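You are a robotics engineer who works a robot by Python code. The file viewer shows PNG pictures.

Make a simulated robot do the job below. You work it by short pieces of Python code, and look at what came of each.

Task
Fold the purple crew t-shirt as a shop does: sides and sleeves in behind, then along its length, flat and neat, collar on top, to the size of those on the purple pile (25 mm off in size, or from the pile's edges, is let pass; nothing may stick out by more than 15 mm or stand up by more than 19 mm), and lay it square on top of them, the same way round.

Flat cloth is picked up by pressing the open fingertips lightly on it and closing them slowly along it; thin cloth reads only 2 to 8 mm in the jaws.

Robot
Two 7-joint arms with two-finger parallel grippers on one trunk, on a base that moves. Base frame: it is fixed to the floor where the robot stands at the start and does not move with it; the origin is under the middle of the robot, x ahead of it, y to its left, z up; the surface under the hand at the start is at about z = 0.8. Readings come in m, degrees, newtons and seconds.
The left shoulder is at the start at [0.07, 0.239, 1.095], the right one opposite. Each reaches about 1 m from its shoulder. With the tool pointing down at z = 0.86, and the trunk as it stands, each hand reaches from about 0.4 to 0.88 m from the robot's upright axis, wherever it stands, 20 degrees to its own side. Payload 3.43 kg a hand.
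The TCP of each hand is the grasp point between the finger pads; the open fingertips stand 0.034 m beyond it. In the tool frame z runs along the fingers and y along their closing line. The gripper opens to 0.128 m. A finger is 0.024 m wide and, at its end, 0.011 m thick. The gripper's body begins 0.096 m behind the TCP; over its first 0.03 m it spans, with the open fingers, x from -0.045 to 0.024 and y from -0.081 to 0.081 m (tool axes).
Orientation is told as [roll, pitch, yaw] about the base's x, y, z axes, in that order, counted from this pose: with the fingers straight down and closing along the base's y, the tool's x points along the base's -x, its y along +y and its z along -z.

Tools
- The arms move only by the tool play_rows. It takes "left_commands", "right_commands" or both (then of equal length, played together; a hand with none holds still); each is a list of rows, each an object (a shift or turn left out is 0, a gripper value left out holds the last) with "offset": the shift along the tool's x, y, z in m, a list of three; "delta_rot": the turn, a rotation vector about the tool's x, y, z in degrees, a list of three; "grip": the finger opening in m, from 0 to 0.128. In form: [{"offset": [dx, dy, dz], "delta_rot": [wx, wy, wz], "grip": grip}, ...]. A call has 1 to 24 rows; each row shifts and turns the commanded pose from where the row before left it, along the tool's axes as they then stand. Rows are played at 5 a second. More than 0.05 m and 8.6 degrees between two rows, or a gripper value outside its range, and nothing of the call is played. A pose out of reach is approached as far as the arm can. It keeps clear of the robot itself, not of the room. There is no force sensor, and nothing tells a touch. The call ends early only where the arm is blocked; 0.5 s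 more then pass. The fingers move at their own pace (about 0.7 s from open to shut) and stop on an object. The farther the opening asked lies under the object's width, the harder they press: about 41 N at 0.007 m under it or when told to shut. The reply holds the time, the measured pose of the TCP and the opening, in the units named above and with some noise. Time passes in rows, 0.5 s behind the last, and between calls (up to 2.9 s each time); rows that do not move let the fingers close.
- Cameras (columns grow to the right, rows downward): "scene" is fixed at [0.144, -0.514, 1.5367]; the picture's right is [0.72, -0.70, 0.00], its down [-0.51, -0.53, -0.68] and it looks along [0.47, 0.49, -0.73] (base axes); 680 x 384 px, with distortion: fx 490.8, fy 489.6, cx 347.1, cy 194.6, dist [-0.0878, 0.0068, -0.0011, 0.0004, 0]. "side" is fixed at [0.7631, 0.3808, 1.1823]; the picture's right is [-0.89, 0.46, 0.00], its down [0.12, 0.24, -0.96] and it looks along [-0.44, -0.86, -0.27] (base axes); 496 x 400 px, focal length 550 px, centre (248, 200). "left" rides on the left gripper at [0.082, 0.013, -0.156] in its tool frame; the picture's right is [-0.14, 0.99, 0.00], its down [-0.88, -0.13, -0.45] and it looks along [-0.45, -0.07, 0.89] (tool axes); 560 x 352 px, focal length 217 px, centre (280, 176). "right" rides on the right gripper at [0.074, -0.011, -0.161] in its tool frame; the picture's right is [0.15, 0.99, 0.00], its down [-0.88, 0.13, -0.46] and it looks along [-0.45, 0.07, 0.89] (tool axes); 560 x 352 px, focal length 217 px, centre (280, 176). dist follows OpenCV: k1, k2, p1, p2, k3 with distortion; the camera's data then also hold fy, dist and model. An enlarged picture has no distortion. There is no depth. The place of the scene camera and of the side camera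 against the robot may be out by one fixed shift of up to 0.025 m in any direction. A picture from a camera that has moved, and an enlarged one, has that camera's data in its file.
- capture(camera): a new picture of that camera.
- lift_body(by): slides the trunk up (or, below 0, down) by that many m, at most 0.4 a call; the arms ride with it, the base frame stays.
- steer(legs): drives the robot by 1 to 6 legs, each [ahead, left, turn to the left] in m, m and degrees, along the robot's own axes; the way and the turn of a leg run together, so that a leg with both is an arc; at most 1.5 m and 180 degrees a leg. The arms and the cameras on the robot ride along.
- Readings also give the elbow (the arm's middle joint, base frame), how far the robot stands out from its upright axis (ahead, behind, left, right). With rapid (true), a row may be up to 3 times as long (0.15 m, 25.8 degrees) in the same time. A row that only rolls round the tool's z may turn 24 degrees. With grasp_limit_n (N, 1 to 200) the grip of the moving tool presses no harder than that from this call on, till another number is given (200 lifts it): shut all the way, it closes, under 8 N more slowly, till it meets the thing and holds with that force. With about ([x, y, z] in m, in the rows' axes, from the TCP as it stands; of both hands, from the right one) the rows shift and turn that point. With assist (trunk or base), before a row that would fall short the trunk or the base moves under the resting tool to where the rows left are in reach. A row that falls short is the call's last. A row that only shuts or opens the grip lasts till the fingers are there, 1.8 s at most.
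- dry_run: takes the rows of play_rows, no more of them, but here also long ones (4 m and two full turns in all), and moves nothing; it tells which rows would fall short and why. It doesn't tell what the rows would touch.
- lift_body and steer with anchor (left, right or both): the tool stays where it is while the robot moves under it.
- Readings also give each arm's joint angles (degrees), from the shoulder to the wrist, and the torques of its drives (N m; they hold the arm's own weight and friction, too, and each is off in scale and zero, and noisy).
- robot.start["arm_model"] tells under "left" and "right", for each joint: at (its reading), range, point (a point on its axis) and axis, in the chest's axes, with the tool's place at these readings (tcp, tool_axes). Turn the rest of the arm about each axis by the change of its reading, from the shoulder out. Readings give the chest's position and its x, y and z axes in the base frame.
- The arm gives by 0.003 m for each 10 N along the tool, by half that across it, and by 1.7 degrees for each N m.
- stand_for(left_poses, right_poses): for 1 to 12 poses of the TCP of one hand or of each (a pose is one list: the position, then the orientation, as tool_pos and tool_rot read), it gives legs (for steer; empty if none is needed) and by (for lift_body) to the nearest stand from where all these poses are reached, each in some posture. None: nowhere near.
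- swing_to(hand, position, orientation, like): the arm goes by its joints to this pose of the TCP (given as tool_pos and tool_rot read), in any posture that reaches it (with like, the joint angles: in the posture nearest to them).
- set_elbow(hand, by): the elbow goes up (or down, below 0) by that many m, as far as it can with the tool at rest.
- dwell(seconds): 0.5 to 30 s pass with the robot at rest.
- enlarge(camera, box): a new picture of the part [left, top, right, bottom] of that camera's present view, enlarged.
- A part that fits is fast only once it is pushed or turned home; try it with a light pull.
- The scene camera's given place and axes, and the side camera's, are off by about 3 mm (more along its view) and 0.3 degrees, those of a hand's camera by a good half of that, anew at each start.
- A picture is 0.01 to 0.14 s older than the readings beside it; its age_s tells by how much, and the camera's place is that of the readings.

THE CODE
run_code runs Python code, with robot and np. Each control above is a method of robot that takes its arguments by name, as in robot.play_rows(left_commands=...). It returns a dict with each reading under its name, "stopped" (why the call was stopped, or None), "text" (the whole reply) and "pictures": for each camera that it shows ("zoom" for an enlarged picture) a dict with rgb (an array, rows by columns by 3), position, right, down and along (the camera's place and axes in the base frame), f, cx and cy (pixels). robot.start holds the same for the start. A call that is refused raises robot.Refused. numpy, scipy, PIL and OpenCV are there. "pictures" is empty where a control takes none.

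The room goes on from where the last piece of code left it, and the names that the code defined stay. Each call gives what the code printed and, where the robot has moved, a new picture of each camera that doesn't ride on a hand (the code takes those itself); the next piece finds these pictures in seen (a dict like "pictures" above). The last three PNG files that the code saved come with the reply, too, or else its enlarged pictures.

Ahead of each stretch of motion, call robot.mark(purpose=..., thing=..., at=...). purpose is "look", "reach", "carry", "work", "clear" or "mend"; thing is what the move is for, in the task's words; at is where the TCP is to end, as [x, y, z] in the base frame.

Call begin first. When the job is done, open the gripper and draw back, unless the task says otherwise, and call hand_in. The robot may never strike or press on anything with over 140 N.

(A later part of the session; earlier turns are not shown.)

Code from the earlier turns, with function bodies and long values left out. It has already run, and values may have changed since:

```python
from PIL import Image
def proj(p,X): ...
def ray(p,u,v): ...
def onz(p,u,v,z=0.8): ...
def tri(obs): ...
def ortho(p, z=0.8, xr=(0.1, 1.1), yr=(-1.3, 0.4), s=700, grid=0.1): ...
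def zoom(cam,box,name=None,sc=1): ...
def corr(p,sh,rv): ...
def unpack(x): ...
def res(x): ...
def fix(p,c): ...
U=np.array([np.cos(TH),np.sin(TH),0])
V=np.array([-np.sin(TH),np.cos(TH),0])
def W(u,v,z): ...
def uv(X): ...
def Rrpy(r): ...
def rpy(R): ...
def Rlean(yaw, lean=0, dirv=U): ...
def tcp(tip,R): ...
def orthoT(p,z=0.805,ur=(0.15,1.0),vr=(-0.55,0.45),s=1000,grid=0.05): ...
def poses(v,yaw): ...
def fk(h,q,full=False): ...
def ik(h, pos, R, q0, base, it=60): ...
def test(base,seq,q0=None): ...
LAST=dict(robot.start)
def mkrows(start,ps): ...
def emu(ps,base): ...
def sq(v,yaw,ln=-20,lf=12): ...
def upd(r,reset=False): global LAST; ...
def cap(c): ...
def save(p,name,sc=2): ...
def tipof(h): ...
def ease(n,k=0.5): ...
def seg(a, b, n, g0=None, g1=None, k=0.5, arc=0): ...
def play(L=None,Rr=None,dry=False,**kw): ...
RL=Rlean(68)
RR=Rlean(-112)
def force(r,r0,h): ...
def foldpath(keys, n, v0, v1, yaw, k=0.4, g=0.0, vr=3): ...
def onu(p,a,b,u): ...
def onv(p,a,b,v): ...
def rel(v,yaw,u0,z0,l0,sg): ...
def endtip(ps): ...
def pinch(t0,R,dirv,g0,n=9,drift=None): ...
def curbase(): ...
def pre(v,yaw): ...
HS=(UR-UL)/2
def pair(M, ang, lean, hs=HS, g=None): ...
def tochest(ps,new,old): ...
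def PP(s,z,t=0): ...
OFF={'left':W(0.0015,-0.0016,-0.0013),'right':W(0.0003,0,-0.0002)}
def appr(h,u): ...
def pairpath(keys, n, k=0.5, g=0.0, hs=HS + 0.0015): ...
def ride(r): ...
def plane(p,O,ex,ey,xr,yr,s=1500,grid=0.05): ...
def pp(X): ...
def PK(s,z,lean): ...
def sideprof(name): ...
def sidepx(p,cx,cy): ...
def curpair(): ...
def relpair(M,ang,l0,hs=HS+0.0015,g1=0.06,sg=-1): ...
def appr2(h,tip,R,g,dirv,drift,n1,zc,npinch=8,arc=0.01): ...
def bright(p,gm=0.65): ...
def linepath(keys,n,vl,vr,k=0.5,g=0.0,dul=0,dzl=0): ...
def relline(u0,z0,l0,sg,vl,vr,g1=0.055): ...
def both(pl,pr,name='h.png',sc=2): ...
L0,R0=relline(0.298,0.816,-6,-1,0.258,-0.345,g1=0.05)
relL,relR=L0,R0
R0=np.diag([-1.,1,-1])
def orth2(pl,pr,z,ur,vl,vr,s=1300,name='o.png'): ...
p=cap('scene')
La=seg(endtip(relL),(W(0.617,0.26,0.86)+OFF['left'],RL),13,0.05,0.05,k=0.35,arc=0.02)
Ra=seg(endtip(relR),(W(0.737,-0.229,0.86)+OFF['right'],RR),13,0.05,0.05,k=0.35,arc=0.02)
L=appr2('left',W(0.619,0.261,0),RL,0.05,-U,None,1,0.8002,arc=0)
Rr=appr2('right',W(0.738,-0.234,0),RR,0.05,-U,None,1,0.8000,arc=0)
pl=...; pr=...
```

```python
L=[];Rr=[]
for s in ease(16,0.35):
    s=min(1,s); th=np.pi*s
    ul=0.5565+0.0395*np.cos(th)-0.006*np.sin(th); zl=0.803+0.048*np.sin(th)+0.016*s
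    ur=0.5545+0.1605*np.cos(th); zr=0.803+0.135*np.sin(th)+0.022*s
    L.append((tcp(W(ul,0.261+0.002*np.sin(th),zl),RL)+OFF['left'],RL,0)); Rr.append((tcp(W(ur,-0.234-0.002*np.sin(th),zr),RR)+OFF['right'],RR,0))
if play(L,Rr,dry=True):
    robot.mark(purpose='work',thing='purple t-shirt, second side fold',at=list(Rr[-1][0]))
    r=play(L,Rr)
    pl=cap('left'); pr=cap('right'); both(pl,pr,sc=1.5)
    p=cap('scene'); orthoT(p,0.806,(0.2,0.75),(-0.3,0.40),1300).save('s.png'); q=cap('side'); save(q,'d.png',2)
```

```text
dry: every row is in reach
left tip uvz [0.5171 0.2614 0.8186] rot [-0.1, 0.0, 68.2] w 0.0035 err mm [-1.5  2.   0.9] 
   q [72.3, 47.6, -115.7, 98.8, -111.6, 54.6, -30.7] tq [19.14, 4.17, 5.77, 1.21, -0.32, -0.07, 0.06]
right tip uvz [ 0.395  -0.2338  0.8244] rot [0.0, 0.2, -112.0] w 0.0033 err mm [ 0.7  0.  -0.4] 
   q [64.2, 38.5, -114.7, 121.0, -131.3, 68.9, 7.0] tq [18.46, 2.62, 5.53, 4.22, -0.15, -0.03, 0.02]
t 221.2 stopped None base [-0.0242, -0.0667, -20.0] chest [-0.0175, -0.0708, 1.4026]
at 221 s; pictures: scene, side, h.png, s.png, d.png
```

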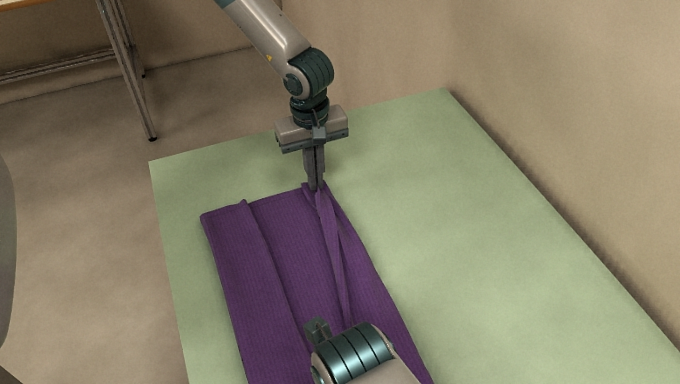

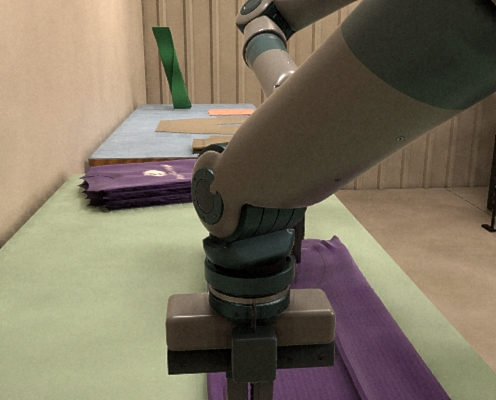

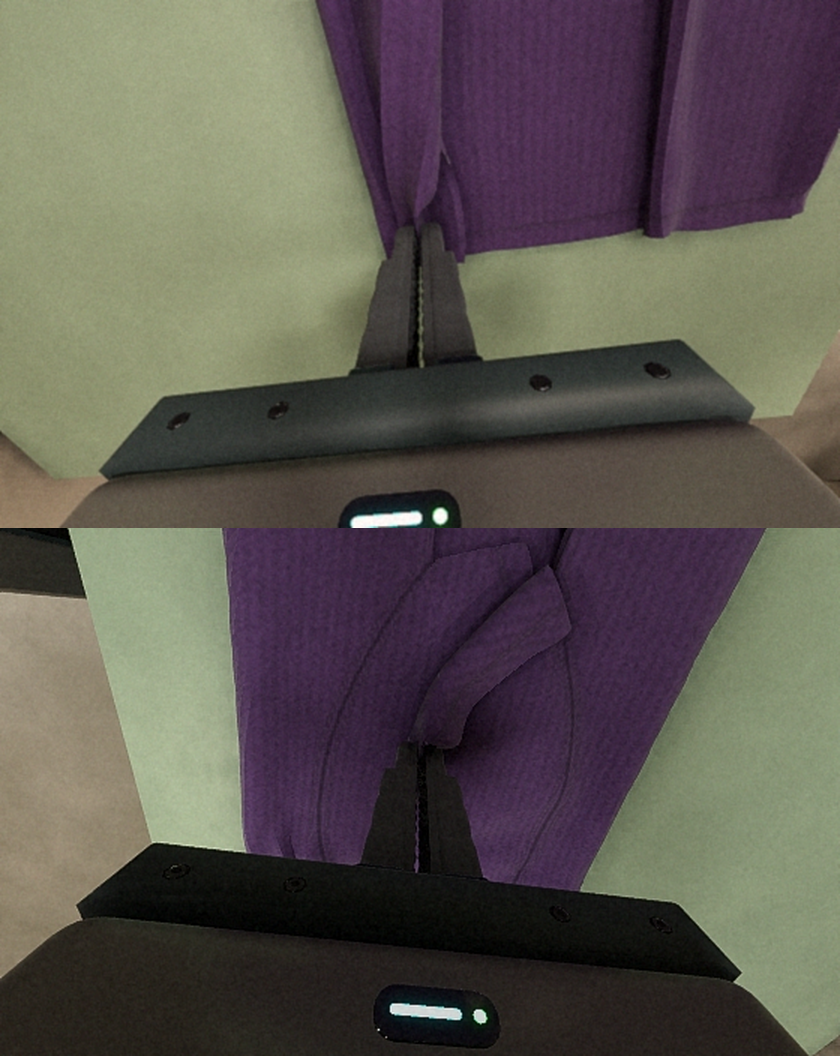

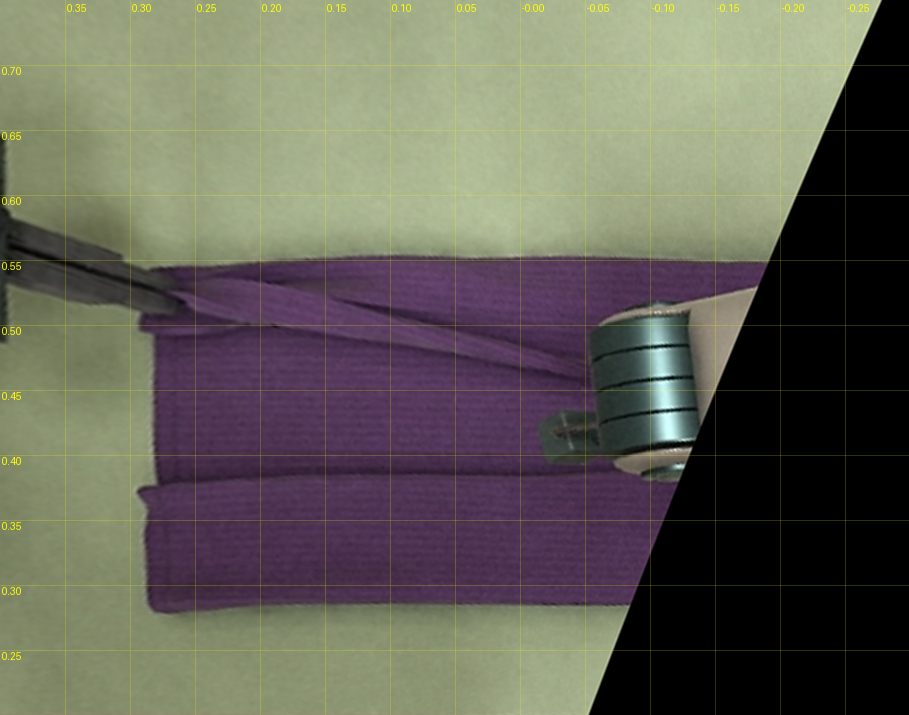

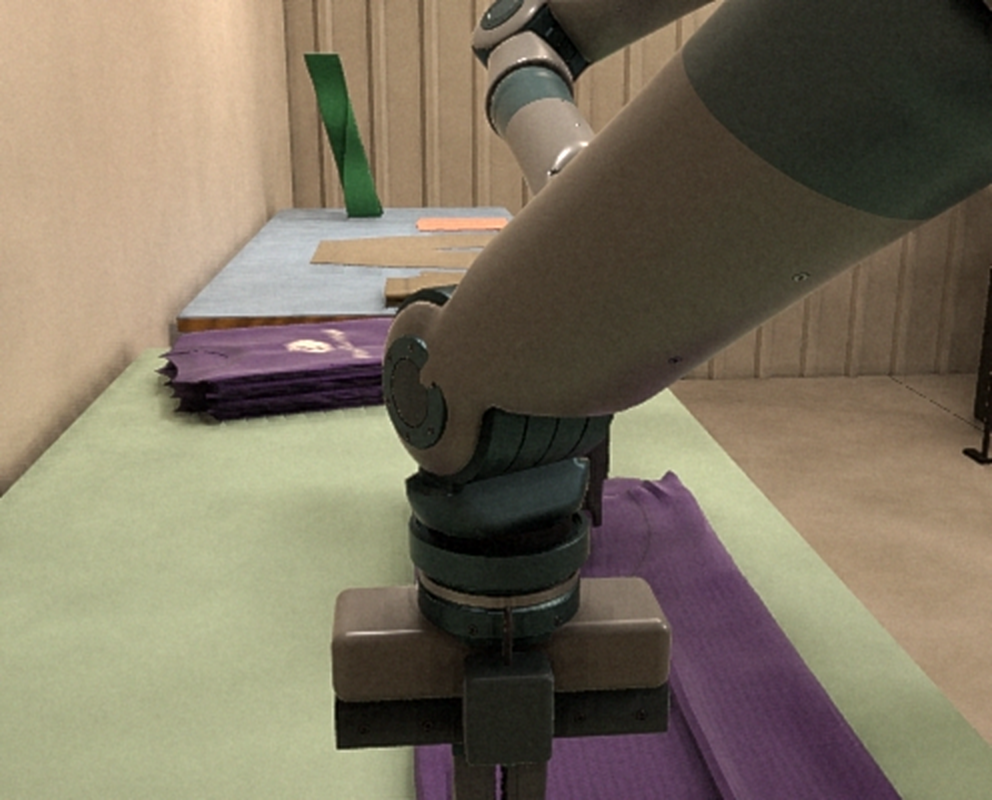

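```python
zs=zoom('scene',[285,165,375,255],'zs.png',2)
zl=zoom('left',[220,60,360,190],'zl.png',2)
zr=zoom('right',[220,0,420,170],'zr.png',2)
```

```text
at 221 s; pictures: zs.png, zl.png, zr.png
```

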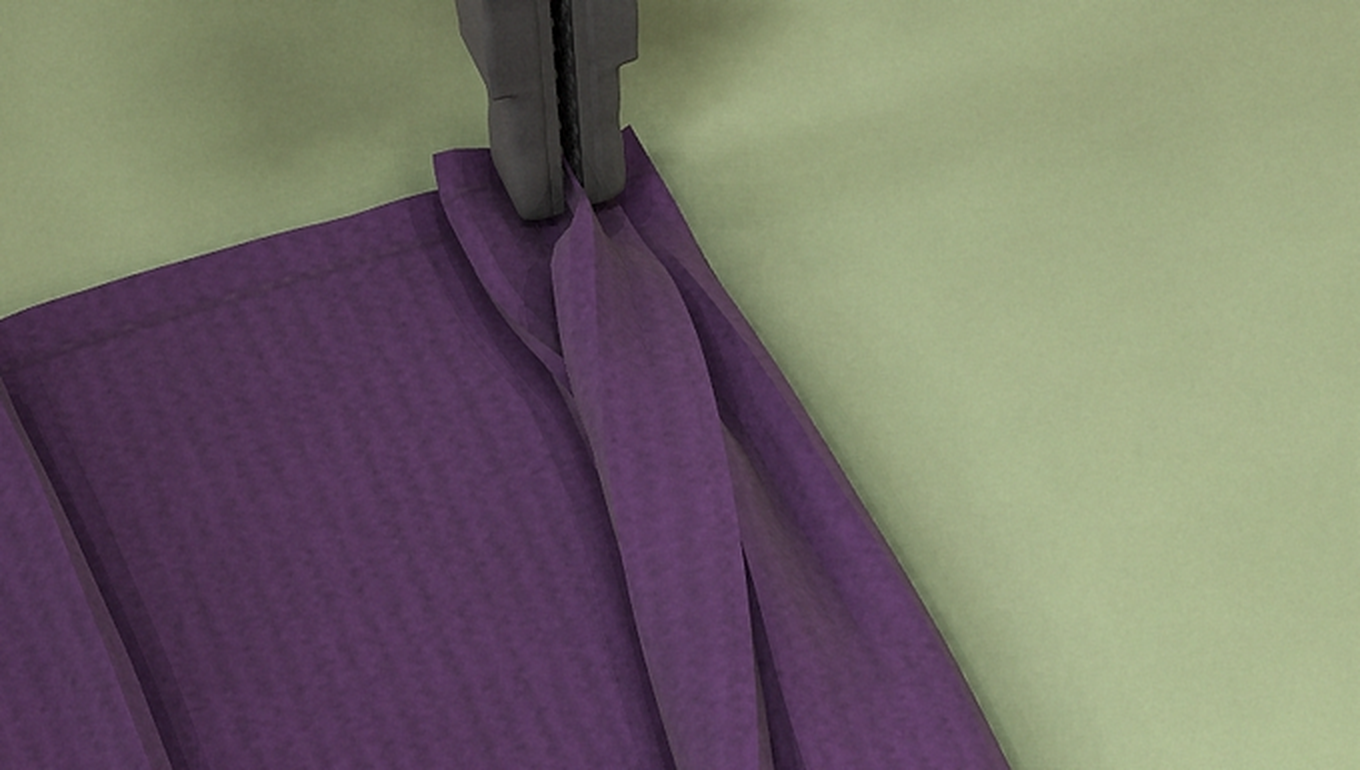

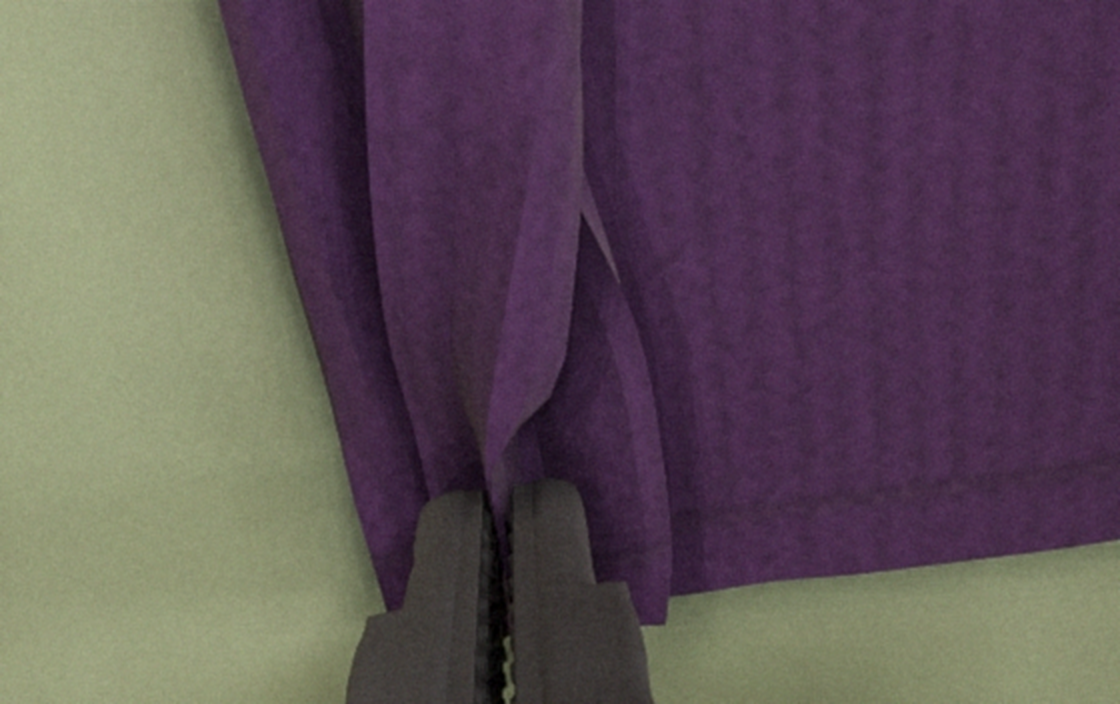

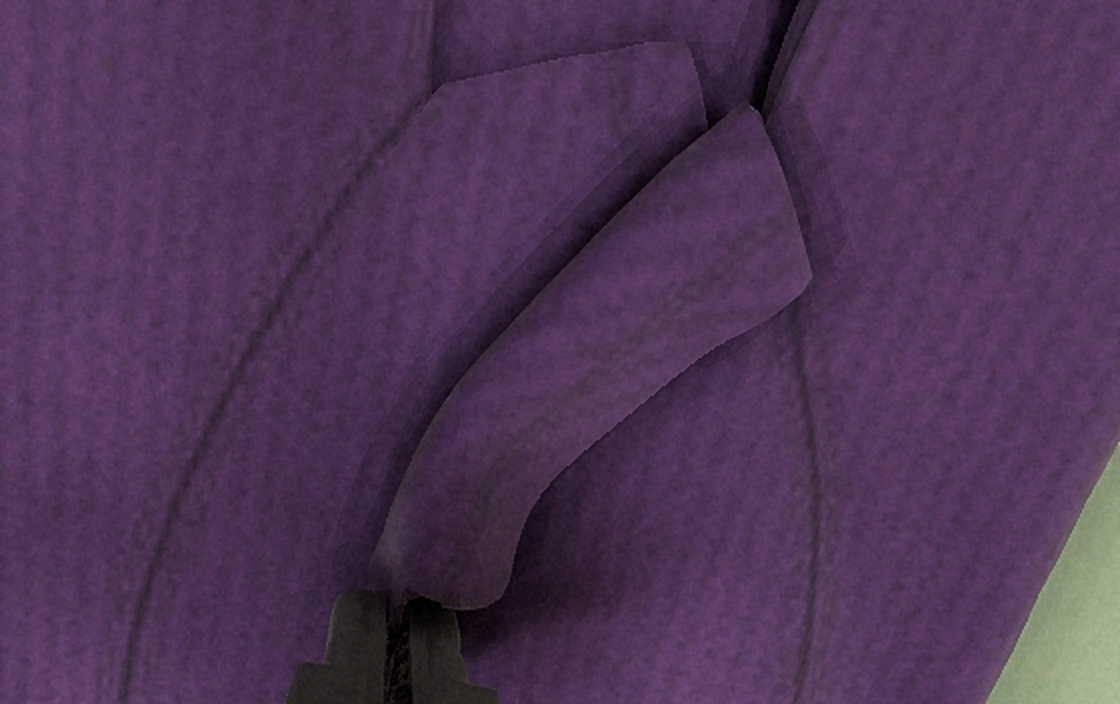

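```python
def rowsUV(h,R,keys):
    return [(tcp(W(u,v,z),R)+OFF[h],R,g) for u,v,z,g in keys]
Rr=rowsUV('right',RR,[(0.388,-0.234,0.822,0.015),(0.378,-0.233,0.819,0.03),(0.363,-0.232,0.817,0.04),(0.346,-0.230,0.817,0.04),(0.329,-0.228,0.818,0.04),(0.316,-0.226,0.826,0.04),(0.316,-0.224,0.85,0.04),(0.335,-0.215,0.875,0.04)])
L=rowsUV('left',RL,[(u,0.262,z,0) for u,z in[(0.514,0.821),(0.510,0.823),(0.505,0.824),(0.500,0.824),(0.495,0.823),(0.491,0.822),(0.488,0.820),(0.486,0.819)]])
if play(L,Rr,dry=True):
    robot.mark(purpose='work',thing='purple t-shirt, second side fold: lay cuff and hem flat',at=list(Rr[-1][0]))
    r=play(L,Rr)
    pl=cap('left'); pr=cap('right'); both(pl,pr,sc=1.5)
    p=cap('scene'); orthoT(p,0.806,(0.2,0.75),(-0.3,0.40),1300).save('s.png'); zs=zoom('scene',[265,165,375,275],'zs.png',1.5)
```

```text
dry: every row is in reach
left tip uvz [0.4867 0.2624 0.8188] rot [-0.1, 0.1, 68.2] w 0.0035 err mm [-0.9  2.1  1.1] 
   q [71.3, 50.1, -116.1, 104.0, -115.7, 55.1, -26.8] tq [18.65, 4.77, 6.07, 1.76, -0.19, 0.08, 0.11]
right tip uvz [ 0.3354 -0.2146  0.8746] rot [-0.1, 0.2, -112.0] w 0.0403 err mm [ 0.1  0.3 -0.2] 
   q [64.1, 37.1, -114.0, 133.8, -133.4, 78.5, 17.8] tq [17.71, 2.68, 5.03, 4.5, -0.01, 0.0, -0.03]
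t 223.4 stopped None base [-0.0242, -0.0666, -20.0] chest [-0.0176, -0.0704, 1.4026]
at 224 s; pictures: scene, side, h.png, s.png, zs.png
```

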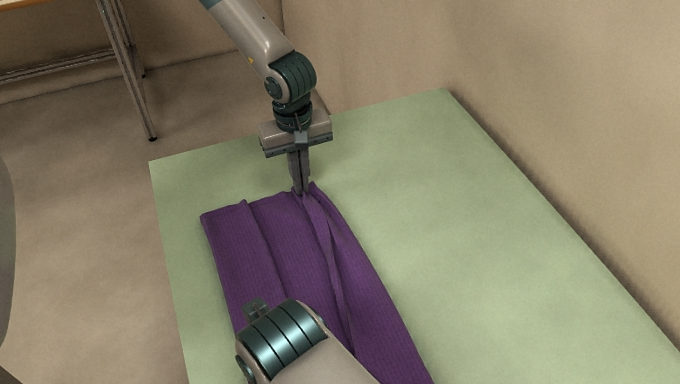

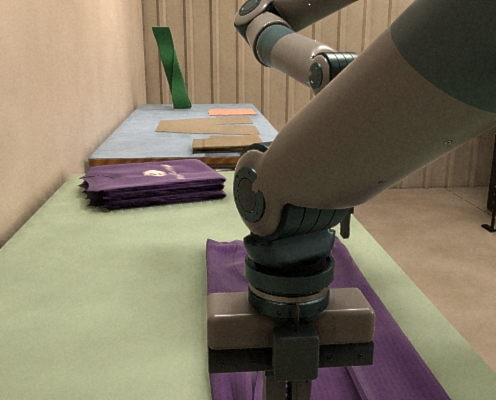

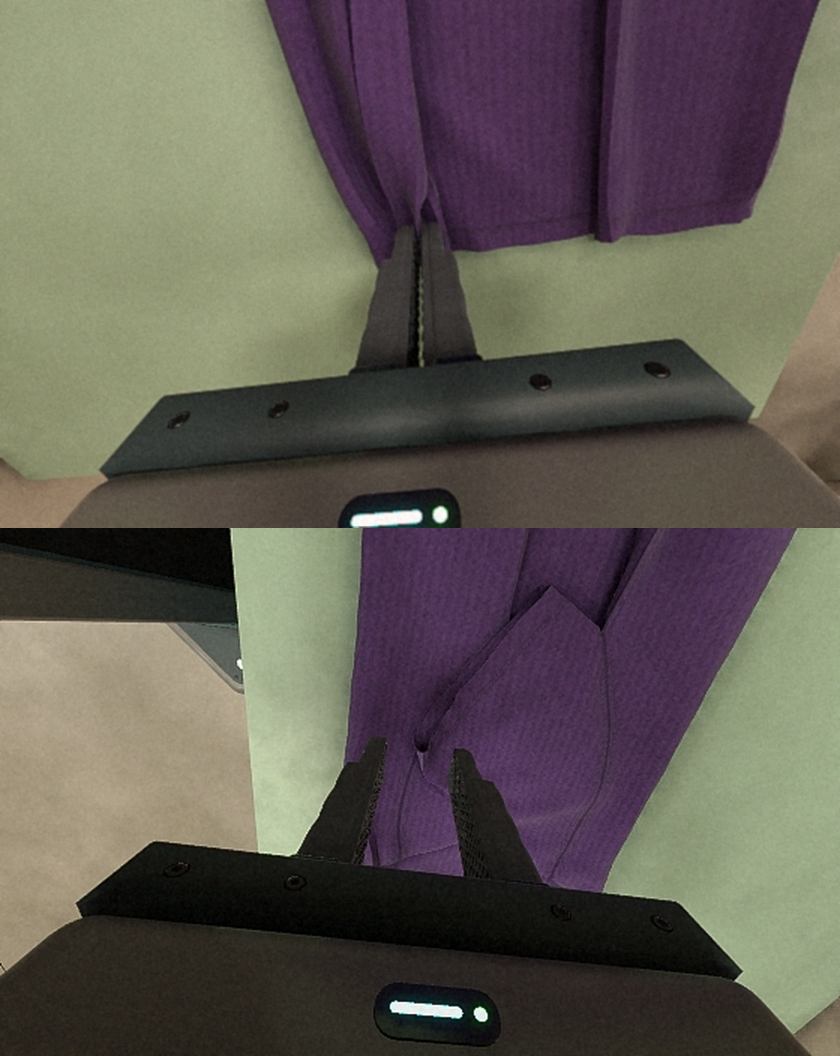

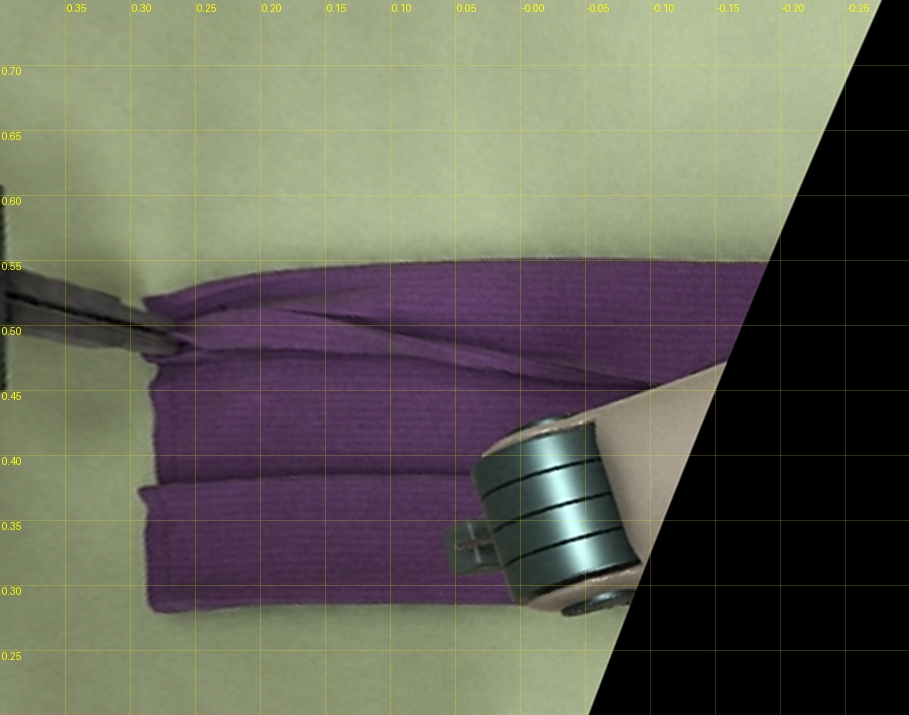

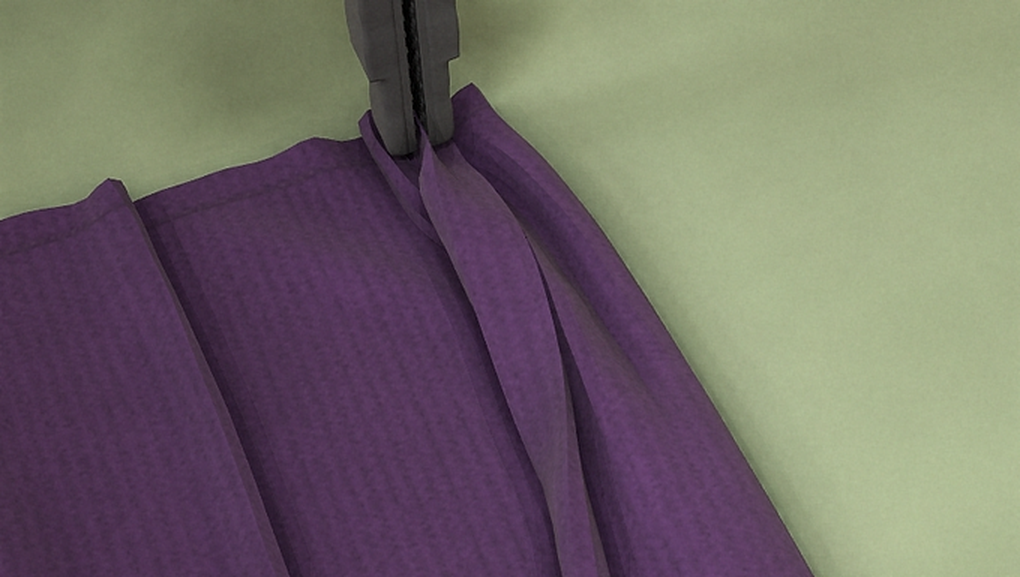

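```python
L=rowsUV('left',RL,[(u,0.262,z,0) for u,z in[(0.494,0.819),(0.504,0.819),(0.512,0.821),(0.515,0.833),(0.512,0.847),(0.506,0.857)]])
robot.mark(purpose='mend',thing='purple t-shirt, pleat at the hem corner',at=list(L[-1][0]))
r=play(L,None)
p=cap('scene'); orthoT(p,0.806,(0.2,0.75),(-0.3,0.40),1300).save('s.png'); zs=zoom('scene',[265,155,375,265],'zs.png',1.5); zl=zoom('left',[200,40,380,190],'zl.png',1.5)
```

```text
left tip uvz [0.5065 0.2632 0.8562] rot [-0.1, 0.0, 68.2] w 0.0035 err mm [-1.   2.8  0.5] 
   q [74.9, 50.9, -114.3, 104.9, -111.5, 58.6, -29.5] tq [18.4, 4.29, 6.09, 1.08, -0.03, -0.02, -0.16]
right tip uvz [ 0.3356 -0.2147  0.8744] rot [-0.1, 0.1, -112.0] w 0.0403 err mm [ 0.4  0.2 -0.4] 
   q [64.1, 37.1, -114.0, 133.8, -133.4, 78.5, 17.8] tq [17.56, 2.87, 5.22, 3.92, -0.01, 0.06, -0.02]
t 225.5 stopped None base [-0.0242, -0.0667, -20.0] chest [-0.0176, -0.0704, 1.4026]
at 226 s; pictures: scene, side, s.png, zs.png, zl.png
```

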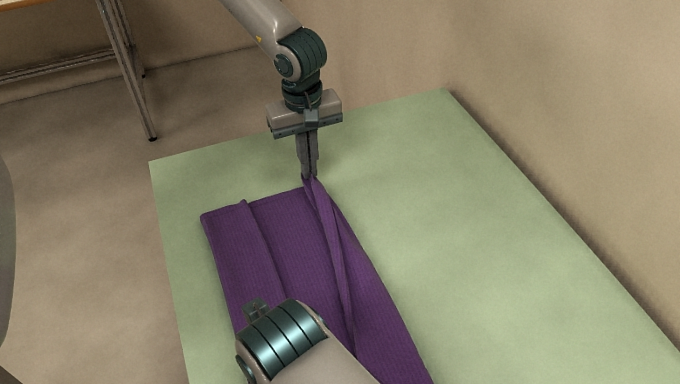

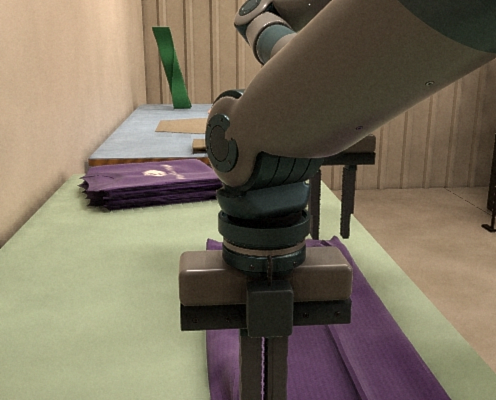

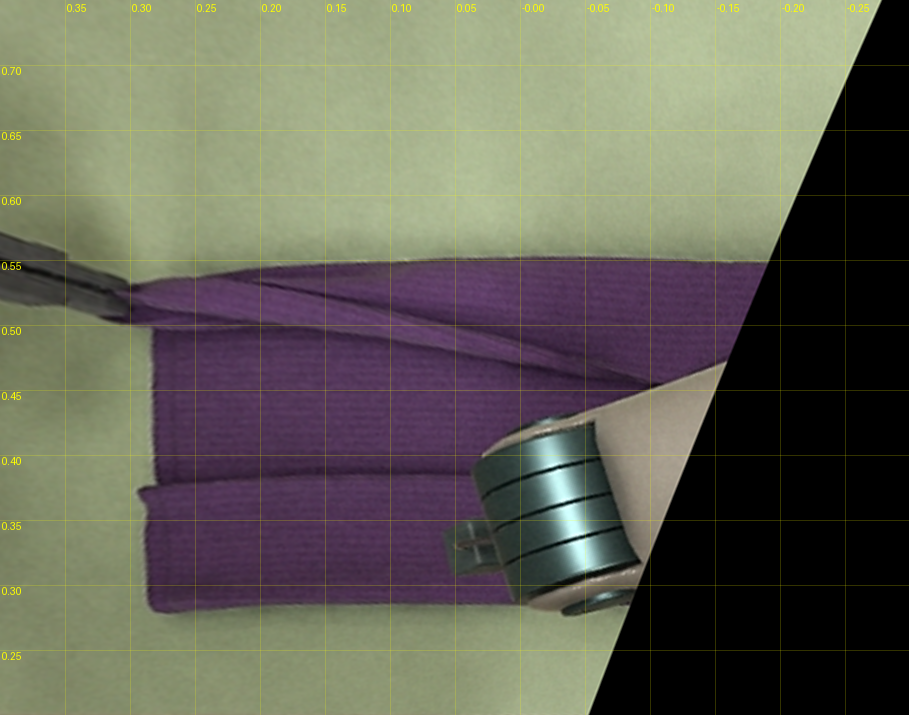

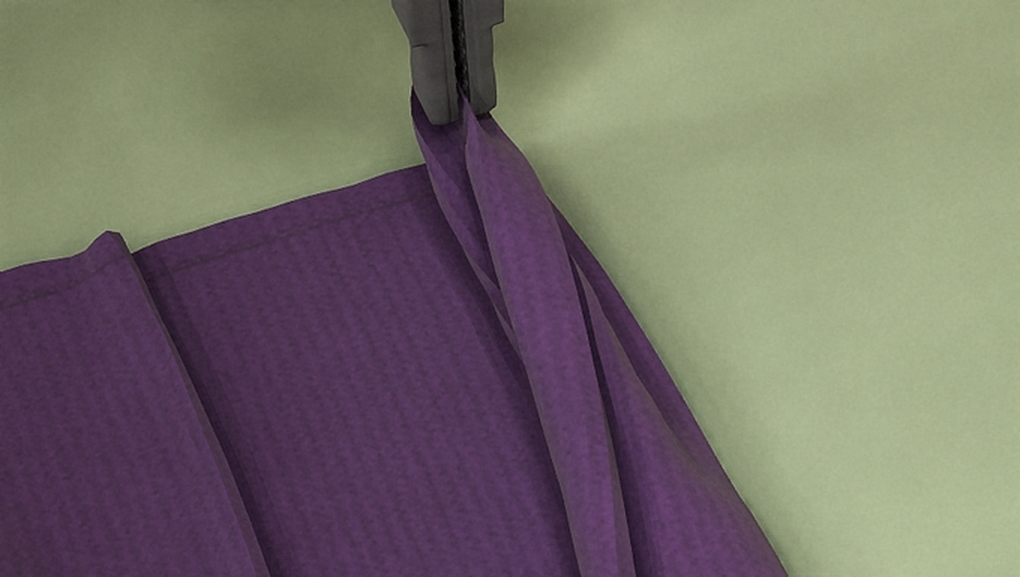

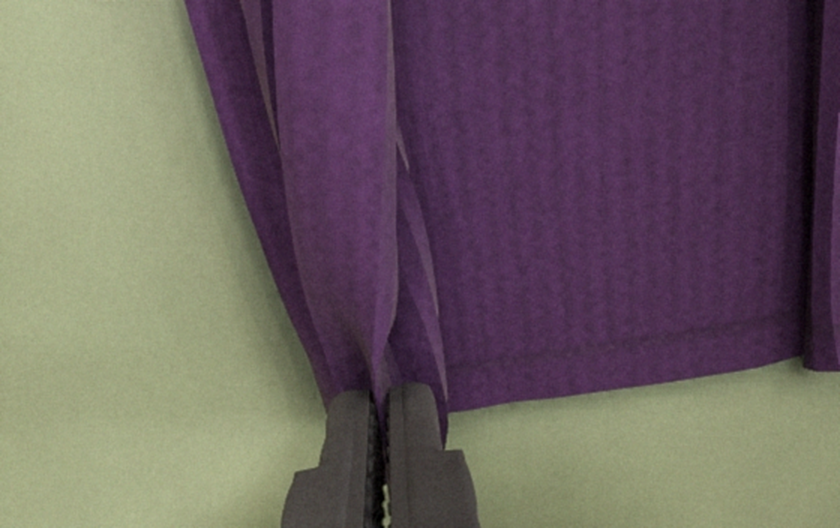

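```python
keys=[(0.513,0.846,0,0),(0.519,0.833,0,0),(0.520,0.822,0,0),(0.526,0.821,0.016,0),(0.535,0.822,0.034,3),(0.544,0.828,0.05,10),(0.547,0.834,0.055,17)]
L=[(tcp(W(u,0.262,z),Rlean(68,l))+OFF['left'],Rlean(68,l),g) for u,z,g,l in keys]
if play(L,None,dry=True):
    robot.mark(purpose='work',thing='purple t-shirt, second side fold: let go of the hem corner',at=list(L[-1][0]))
    r=play(L,None)
    p=cap('scene'); orthoT(p,0.806,(0.2,0.75),(-0.3,0.40),1300).save('s.png'); zs=zoom('scene',[265,155,375,265],'zs.png',1.5); zl=zoom('left',[180,20,400,200],'zl.png',1.5)
```

```text
dry: every row is in reach
left tip uvz [0.5473 0.2618 0.834 ] rot [16.8, 0.1, 68.2] w 0.0546 err mm [-1.3  1.5  1.3] 
   q [73.2, 38.4, -112.1, 77.4, -85.5, 68.5, -53.4] tq [23.18, 4.32, 5.73, 0.3, 0.01, 0.11, 0.05]
right tip uvz [ 0.3359 -0.2143  0.8749] rot [-0.1, 0.2, -112.0] w 0.0403 err mm [0.7 0.6 0.1] 
   q [64.2, 37.0, -114.0, 133.9, -133.3, 78.6, 17.9] tq [16.84, 3.71, 5.26, 4.69, -0.04, -0.07, -0.03]
t 227.5 stopped None base [-0.0242, -0.0667, -20.0] chest [-0.0174, -0.0708, 1.4024]
at 228 s; pictures: scene, side, s.png, zs.png, zl.png
```

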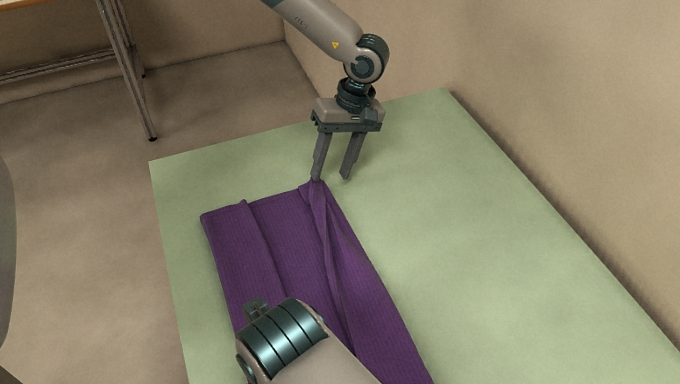

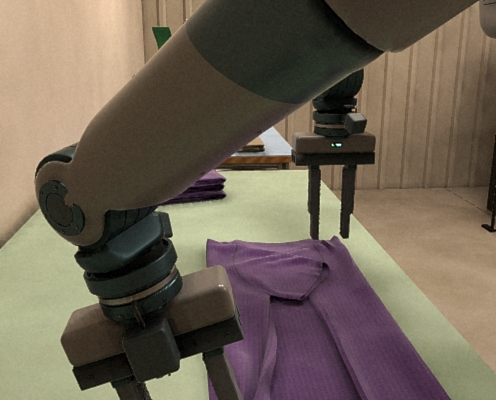

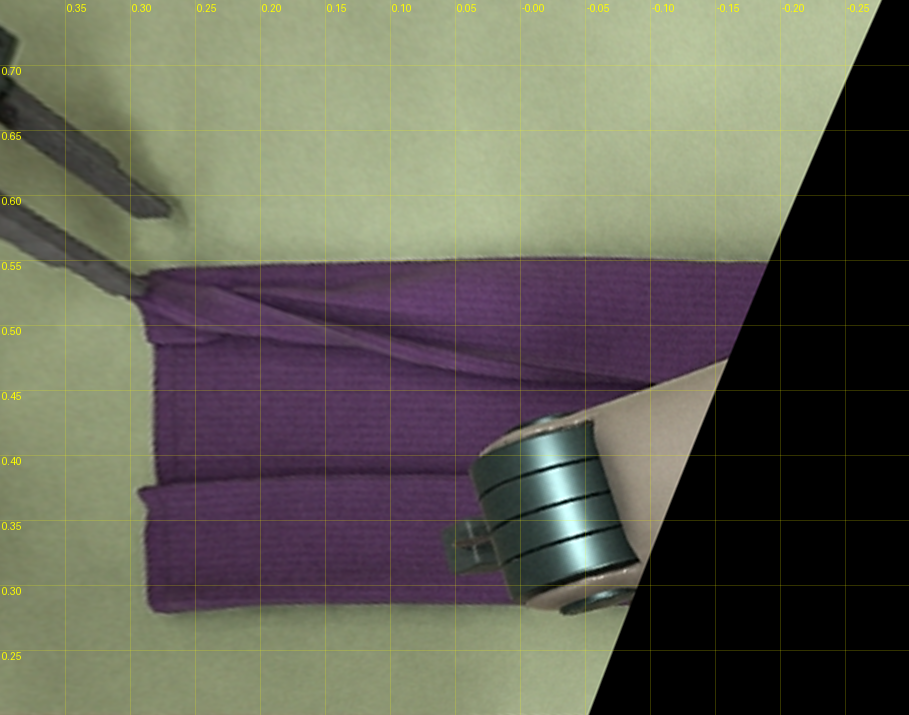

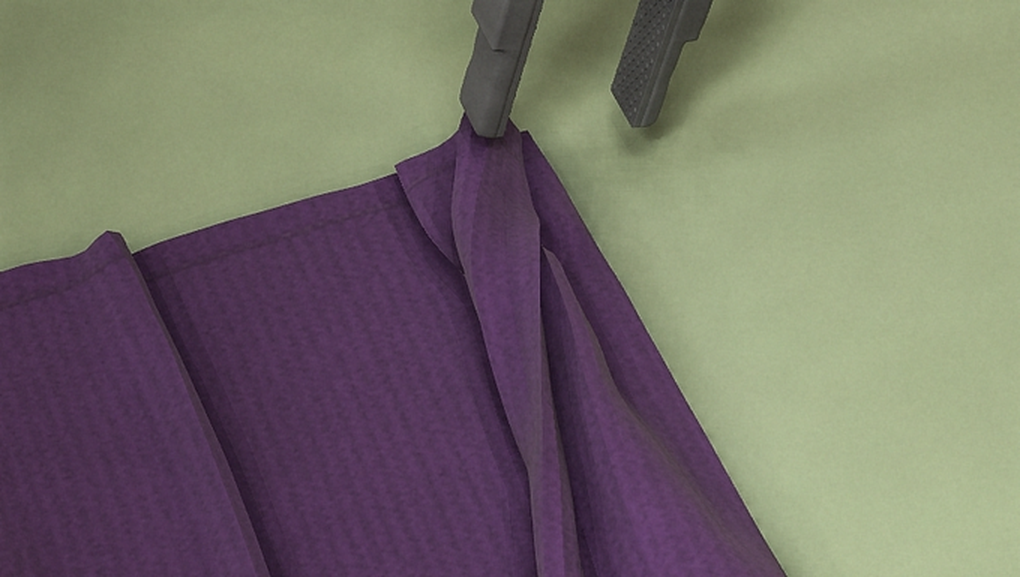

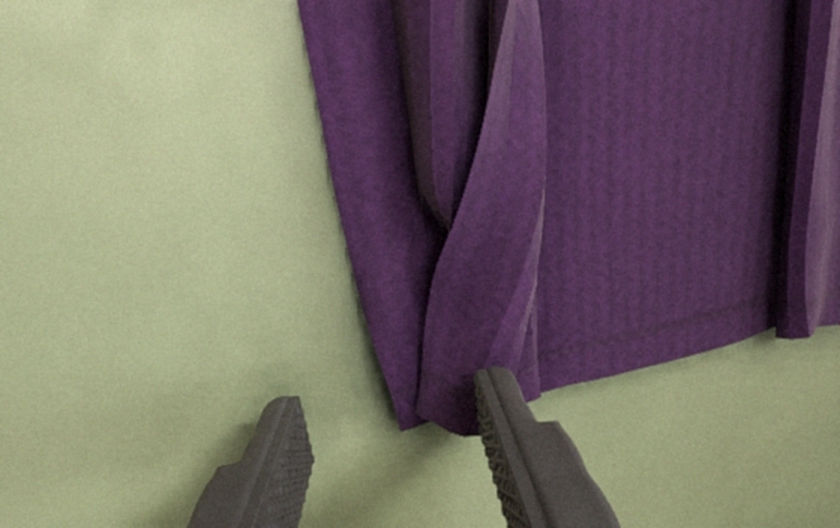

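```python
zs=fix(zs,'scene'); 
try: zl2=fix(zl,'left')
except Exception as e: zl2=zl; print(e)
for nm,a,b in[('fold corner',(526,131),(401,430)),('near loop',(398,166),(540,398)),('ridge end',(545,250),(447,228)),('flap1 corner',(110,232),(810,337))]:
    X,e=tri([(zs,a[0]/1.5,a[1]/1.5),(zl2,b[0]/1.5,b[1]/1.5)]); print(nm,uv(X).round(4),e)
zd=zoom('side',[190,280,330,400],'zd.png',2)
zs2=zoom('scene',[295,165,345,215],'zs.png',1.5)
```

```text
fold corner [0.5396 0.2767 0.8138] [array([1.2, 0.8]), array([1.3, 1.1])]
near loop [0.4852 0.2768 0.8153] [array([0.2, 0.1]), array([0.2, 0.2])]
ridge end [0.5202 0.2076 0.8238] [array([-2.4, -1.5]), array([-2.8, -1.9])]
flap1 corner [0.3705 0.2762 0.8243] [array([0.1, 0.1]), array([0.2, 0.2])]
at 228 s; pictures: zd.png, zs.png
```

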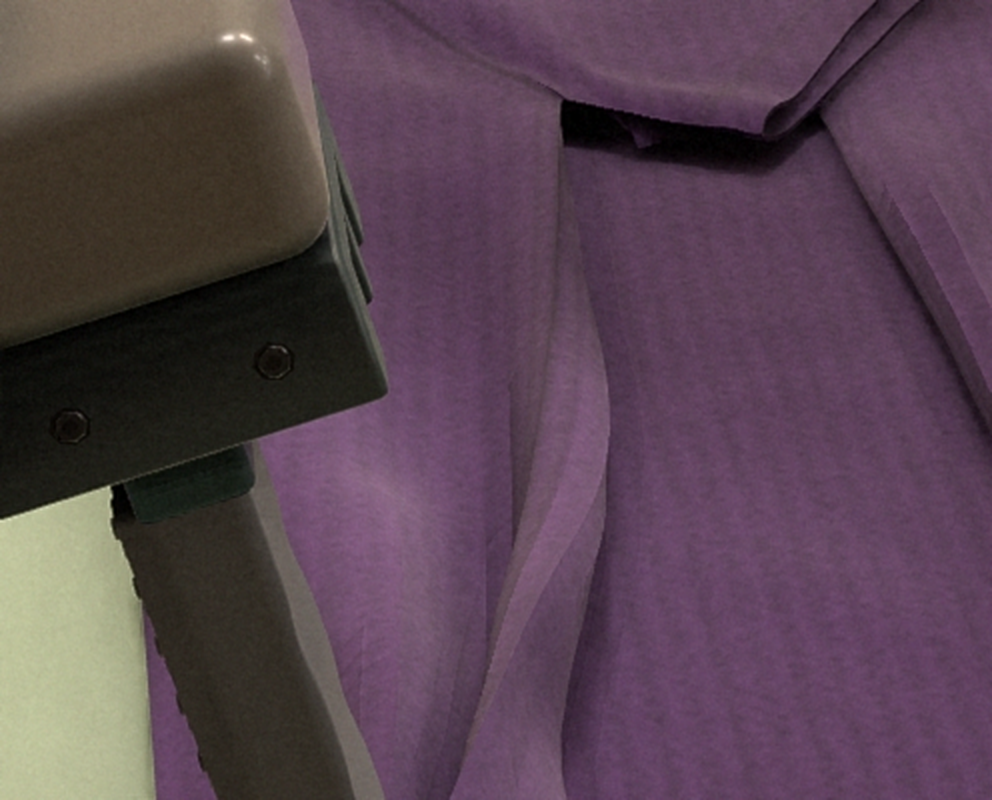

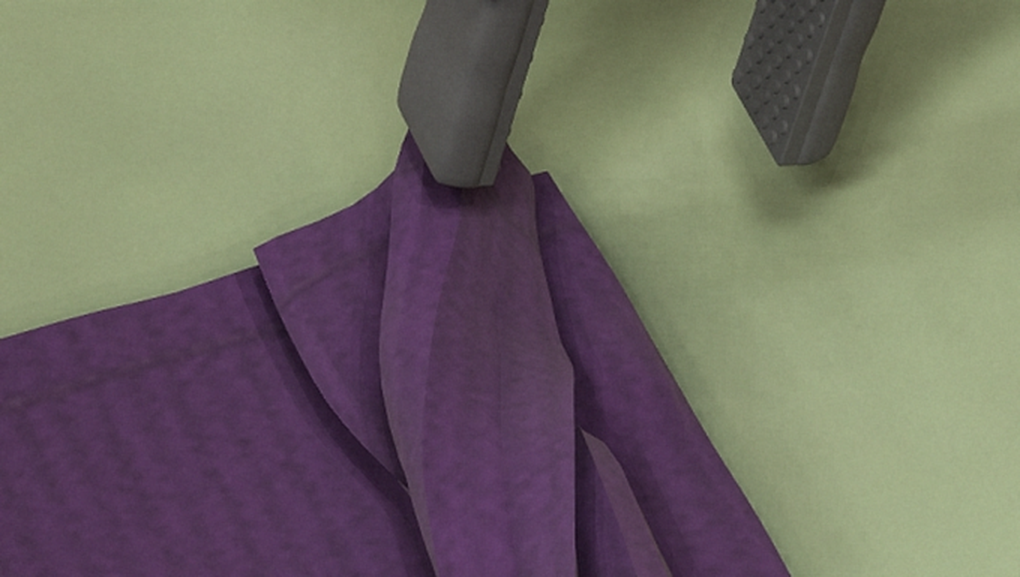

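```python
def farF(u,v,z,l,g):
    R=Rlean(68,l); a=np.radians(l); return (tcp(W(u-g/2*np.cos(a),v,z+g/2*np.sin(a)),R)+OFF['left'],R,g)
L=[farF(*k) for k in[(0.562,0.260,0.824,22,0.064),(0.546,0.258,0.821,25,0.07),(0.529,0.257,0.819,25,0.07),(0.511,0.256,0.817,25,0.07),(0.493,0.255,0.816,25,0.07),(0.475,0.255,0.815,24,0.07),(0.458,0.255,0.815,22,0.07),(0.444,0.255,0.818,19,0.07),(0.436,0.255,0.835,13,0.07),(0.436,0.255,0.865,6,0.07)]]
if play(L,None,dry=True):
    robot.mark(purpose='work',thing='purple t-shirt, stroke the second side fold flat',at=list(L[-1][0]))
    r=play(L,None)
    p=cap('scene'); orthoT(p,0.808,(0.2,0.75),(-0.3,0.40),1300).save('s.png'); zs=zoom('scene',[195,155,395,305],'zs.png',1.5); pl=cap('left'); pr=cap('right'); both(pl,pr,sc=1.5)
```

```text
dry: every row is in reach
left tip uvz [0.4021 0.2549 0.8687] rot [5.7, -0.1, 68.1] w 0.0696 err mm [-0.8  1.4  1.3] 
   q [75.6, 55.6, -118.8, 118.9, -114.3, 62.0, -21.0] tq [15.25, 4.04, 5.93, 2.9, 0.01, -0.04, -0.09]
right tip uvz [ 0.3368 -0.2143  0.8745] rot [-0.1, 0.1, -112.0] w 0.0403 err mm [ 1.5  0.7 -0.3] 
   q [64.2, 37.0, -114.0, 133.7, -133.2, 78.5, 17.7] tq [17.65, 2.8, 4.98, 4.9, -0.08, 0.05, 0.03]
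t 230.5 stopped None base [-0.0242, -0.0667, -20.0] chest [-0.0174, -0.0706, 1.4024]
at 231 s; pictures: scene, side, s.png, zs.png, h.png
```

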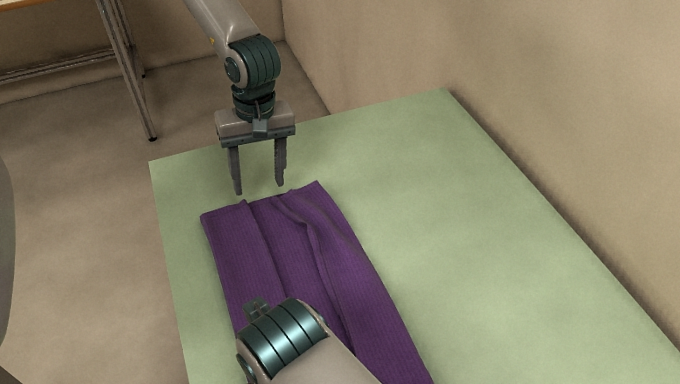

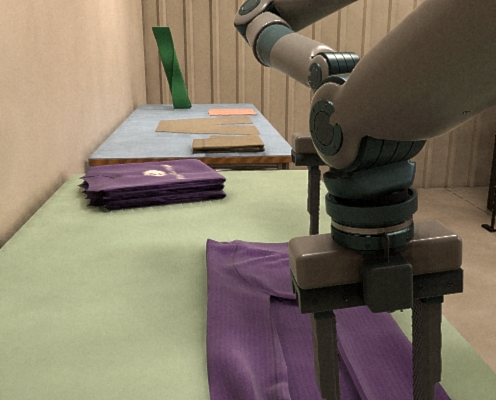

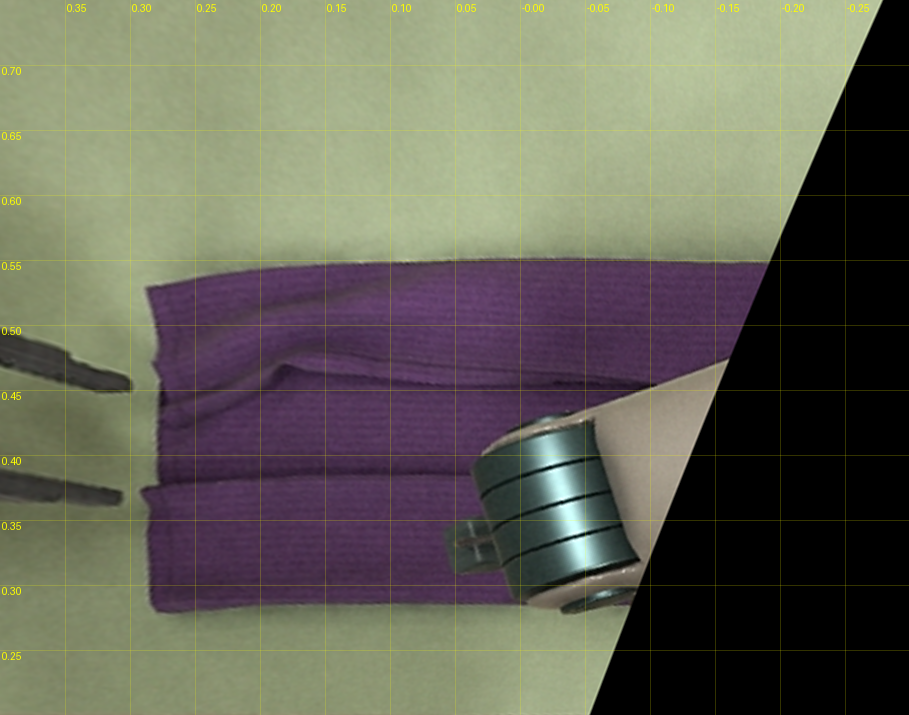

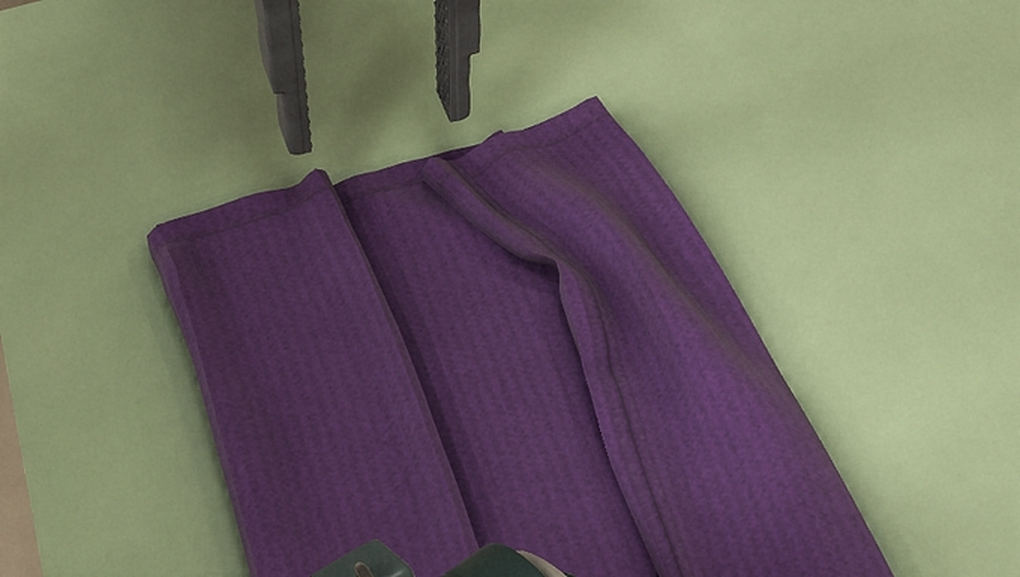

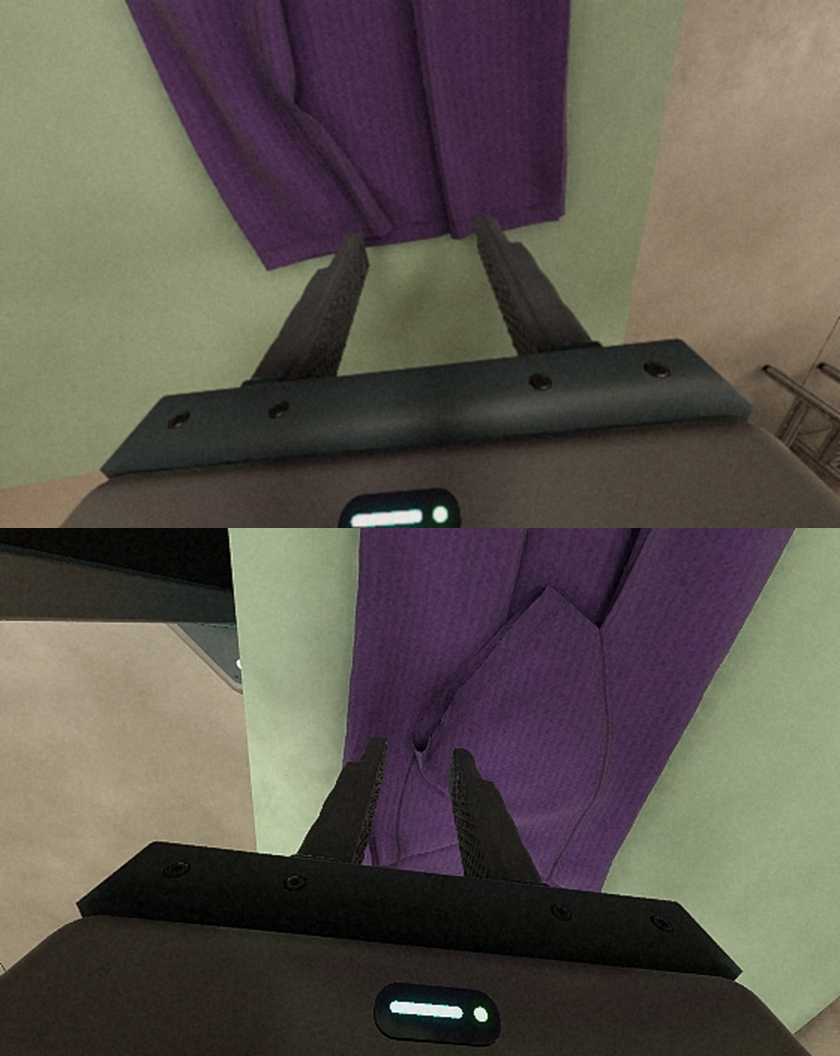

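```python
cb=curbase(); print(cb, HS, LAST['robot x, y, heading'], uv(np.array([cb[0],cb[1],0])))
def newchest(du,dv,dh=0,cz=None,cb=None):
    cb=cb or curbase(); d=du*U+dv*V; return (cb[0]+d[0],cb[1]+d[1],cb[2]+dh,cz or cb[3])
def pairV(v,z,lean=0,g=0.0,ul=0.305,ur=0.503):
    R=Rlean(158,lean,V); return (tcp(W(ul,v,z),R)+OFF['left'],R,g),(tcp(W(ur,v,z),R)+OFF['right'],R,g)
def emu(groups):
    L=[];Rr=[]
    for nc,ps in groups:
        L+=tochest([x[0] for x in ps],nc,curbase()); Rr+=tochest([x[1] for x in ps],nc,curbase())
    return play(L,Rr,dry=True)
for du,dv,cz in[(0,0.10,1.403),(-0.06,0.10,1.403),(-0.06,0.10,1.33),(-0.1,0.10,1.33),(-0.06,0.05,1.403)]:
    print(du,dv,cz)
    emu([(newchest(du,dv,0,cz),[pairV(0.24,0.87),pairV(0.24,0.8),pairV(0.21,0.8),pairV(0.18,0.92),pairV(0.10,1.0)]),(newchest(du,dv-0.3,0,cz),[pairV(-0.2,1.0),pairV(-0.27,0.92),pairV(-0.305,0.83),pairV(-0.36,0.83,20),pairV(-0.335,0.806)])])
p=cap('scene')
print('wall floor',uv(onz(p,569/2,80/2,0)),uv(onz(p,660/2,228/2,0)))
```

```text
(-0.0174, -0.0706, -20.0, 1.4024) 0.093 [-0.0242, -0.0667, -20.0] [ 0.01031423 -0.07197733  0.        ]
0 0.1 1.403
dry: every row is in reach
-0.06 0.1 1.403
dry: every row is in reach
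-0.06 0.1 1.33
dry: every row is in reach
-0.1 0.1 1.33
dry: every row is in reach
-0.06 0.05 1.403
dry: right hand would fall short: row 1, 2, 3 (row 1: the arm would meet the robot's body; short by 0.003 m and 1.0 degrees; another posture of the arm reaches the last pose; with assist the robot looks for a place from which the rows are in reach)
wall floor [0.9844759  2.27793974 0.        ] [0.98338019 1.47572781 0.        ]
at 231 s; pictures: scene, side
```

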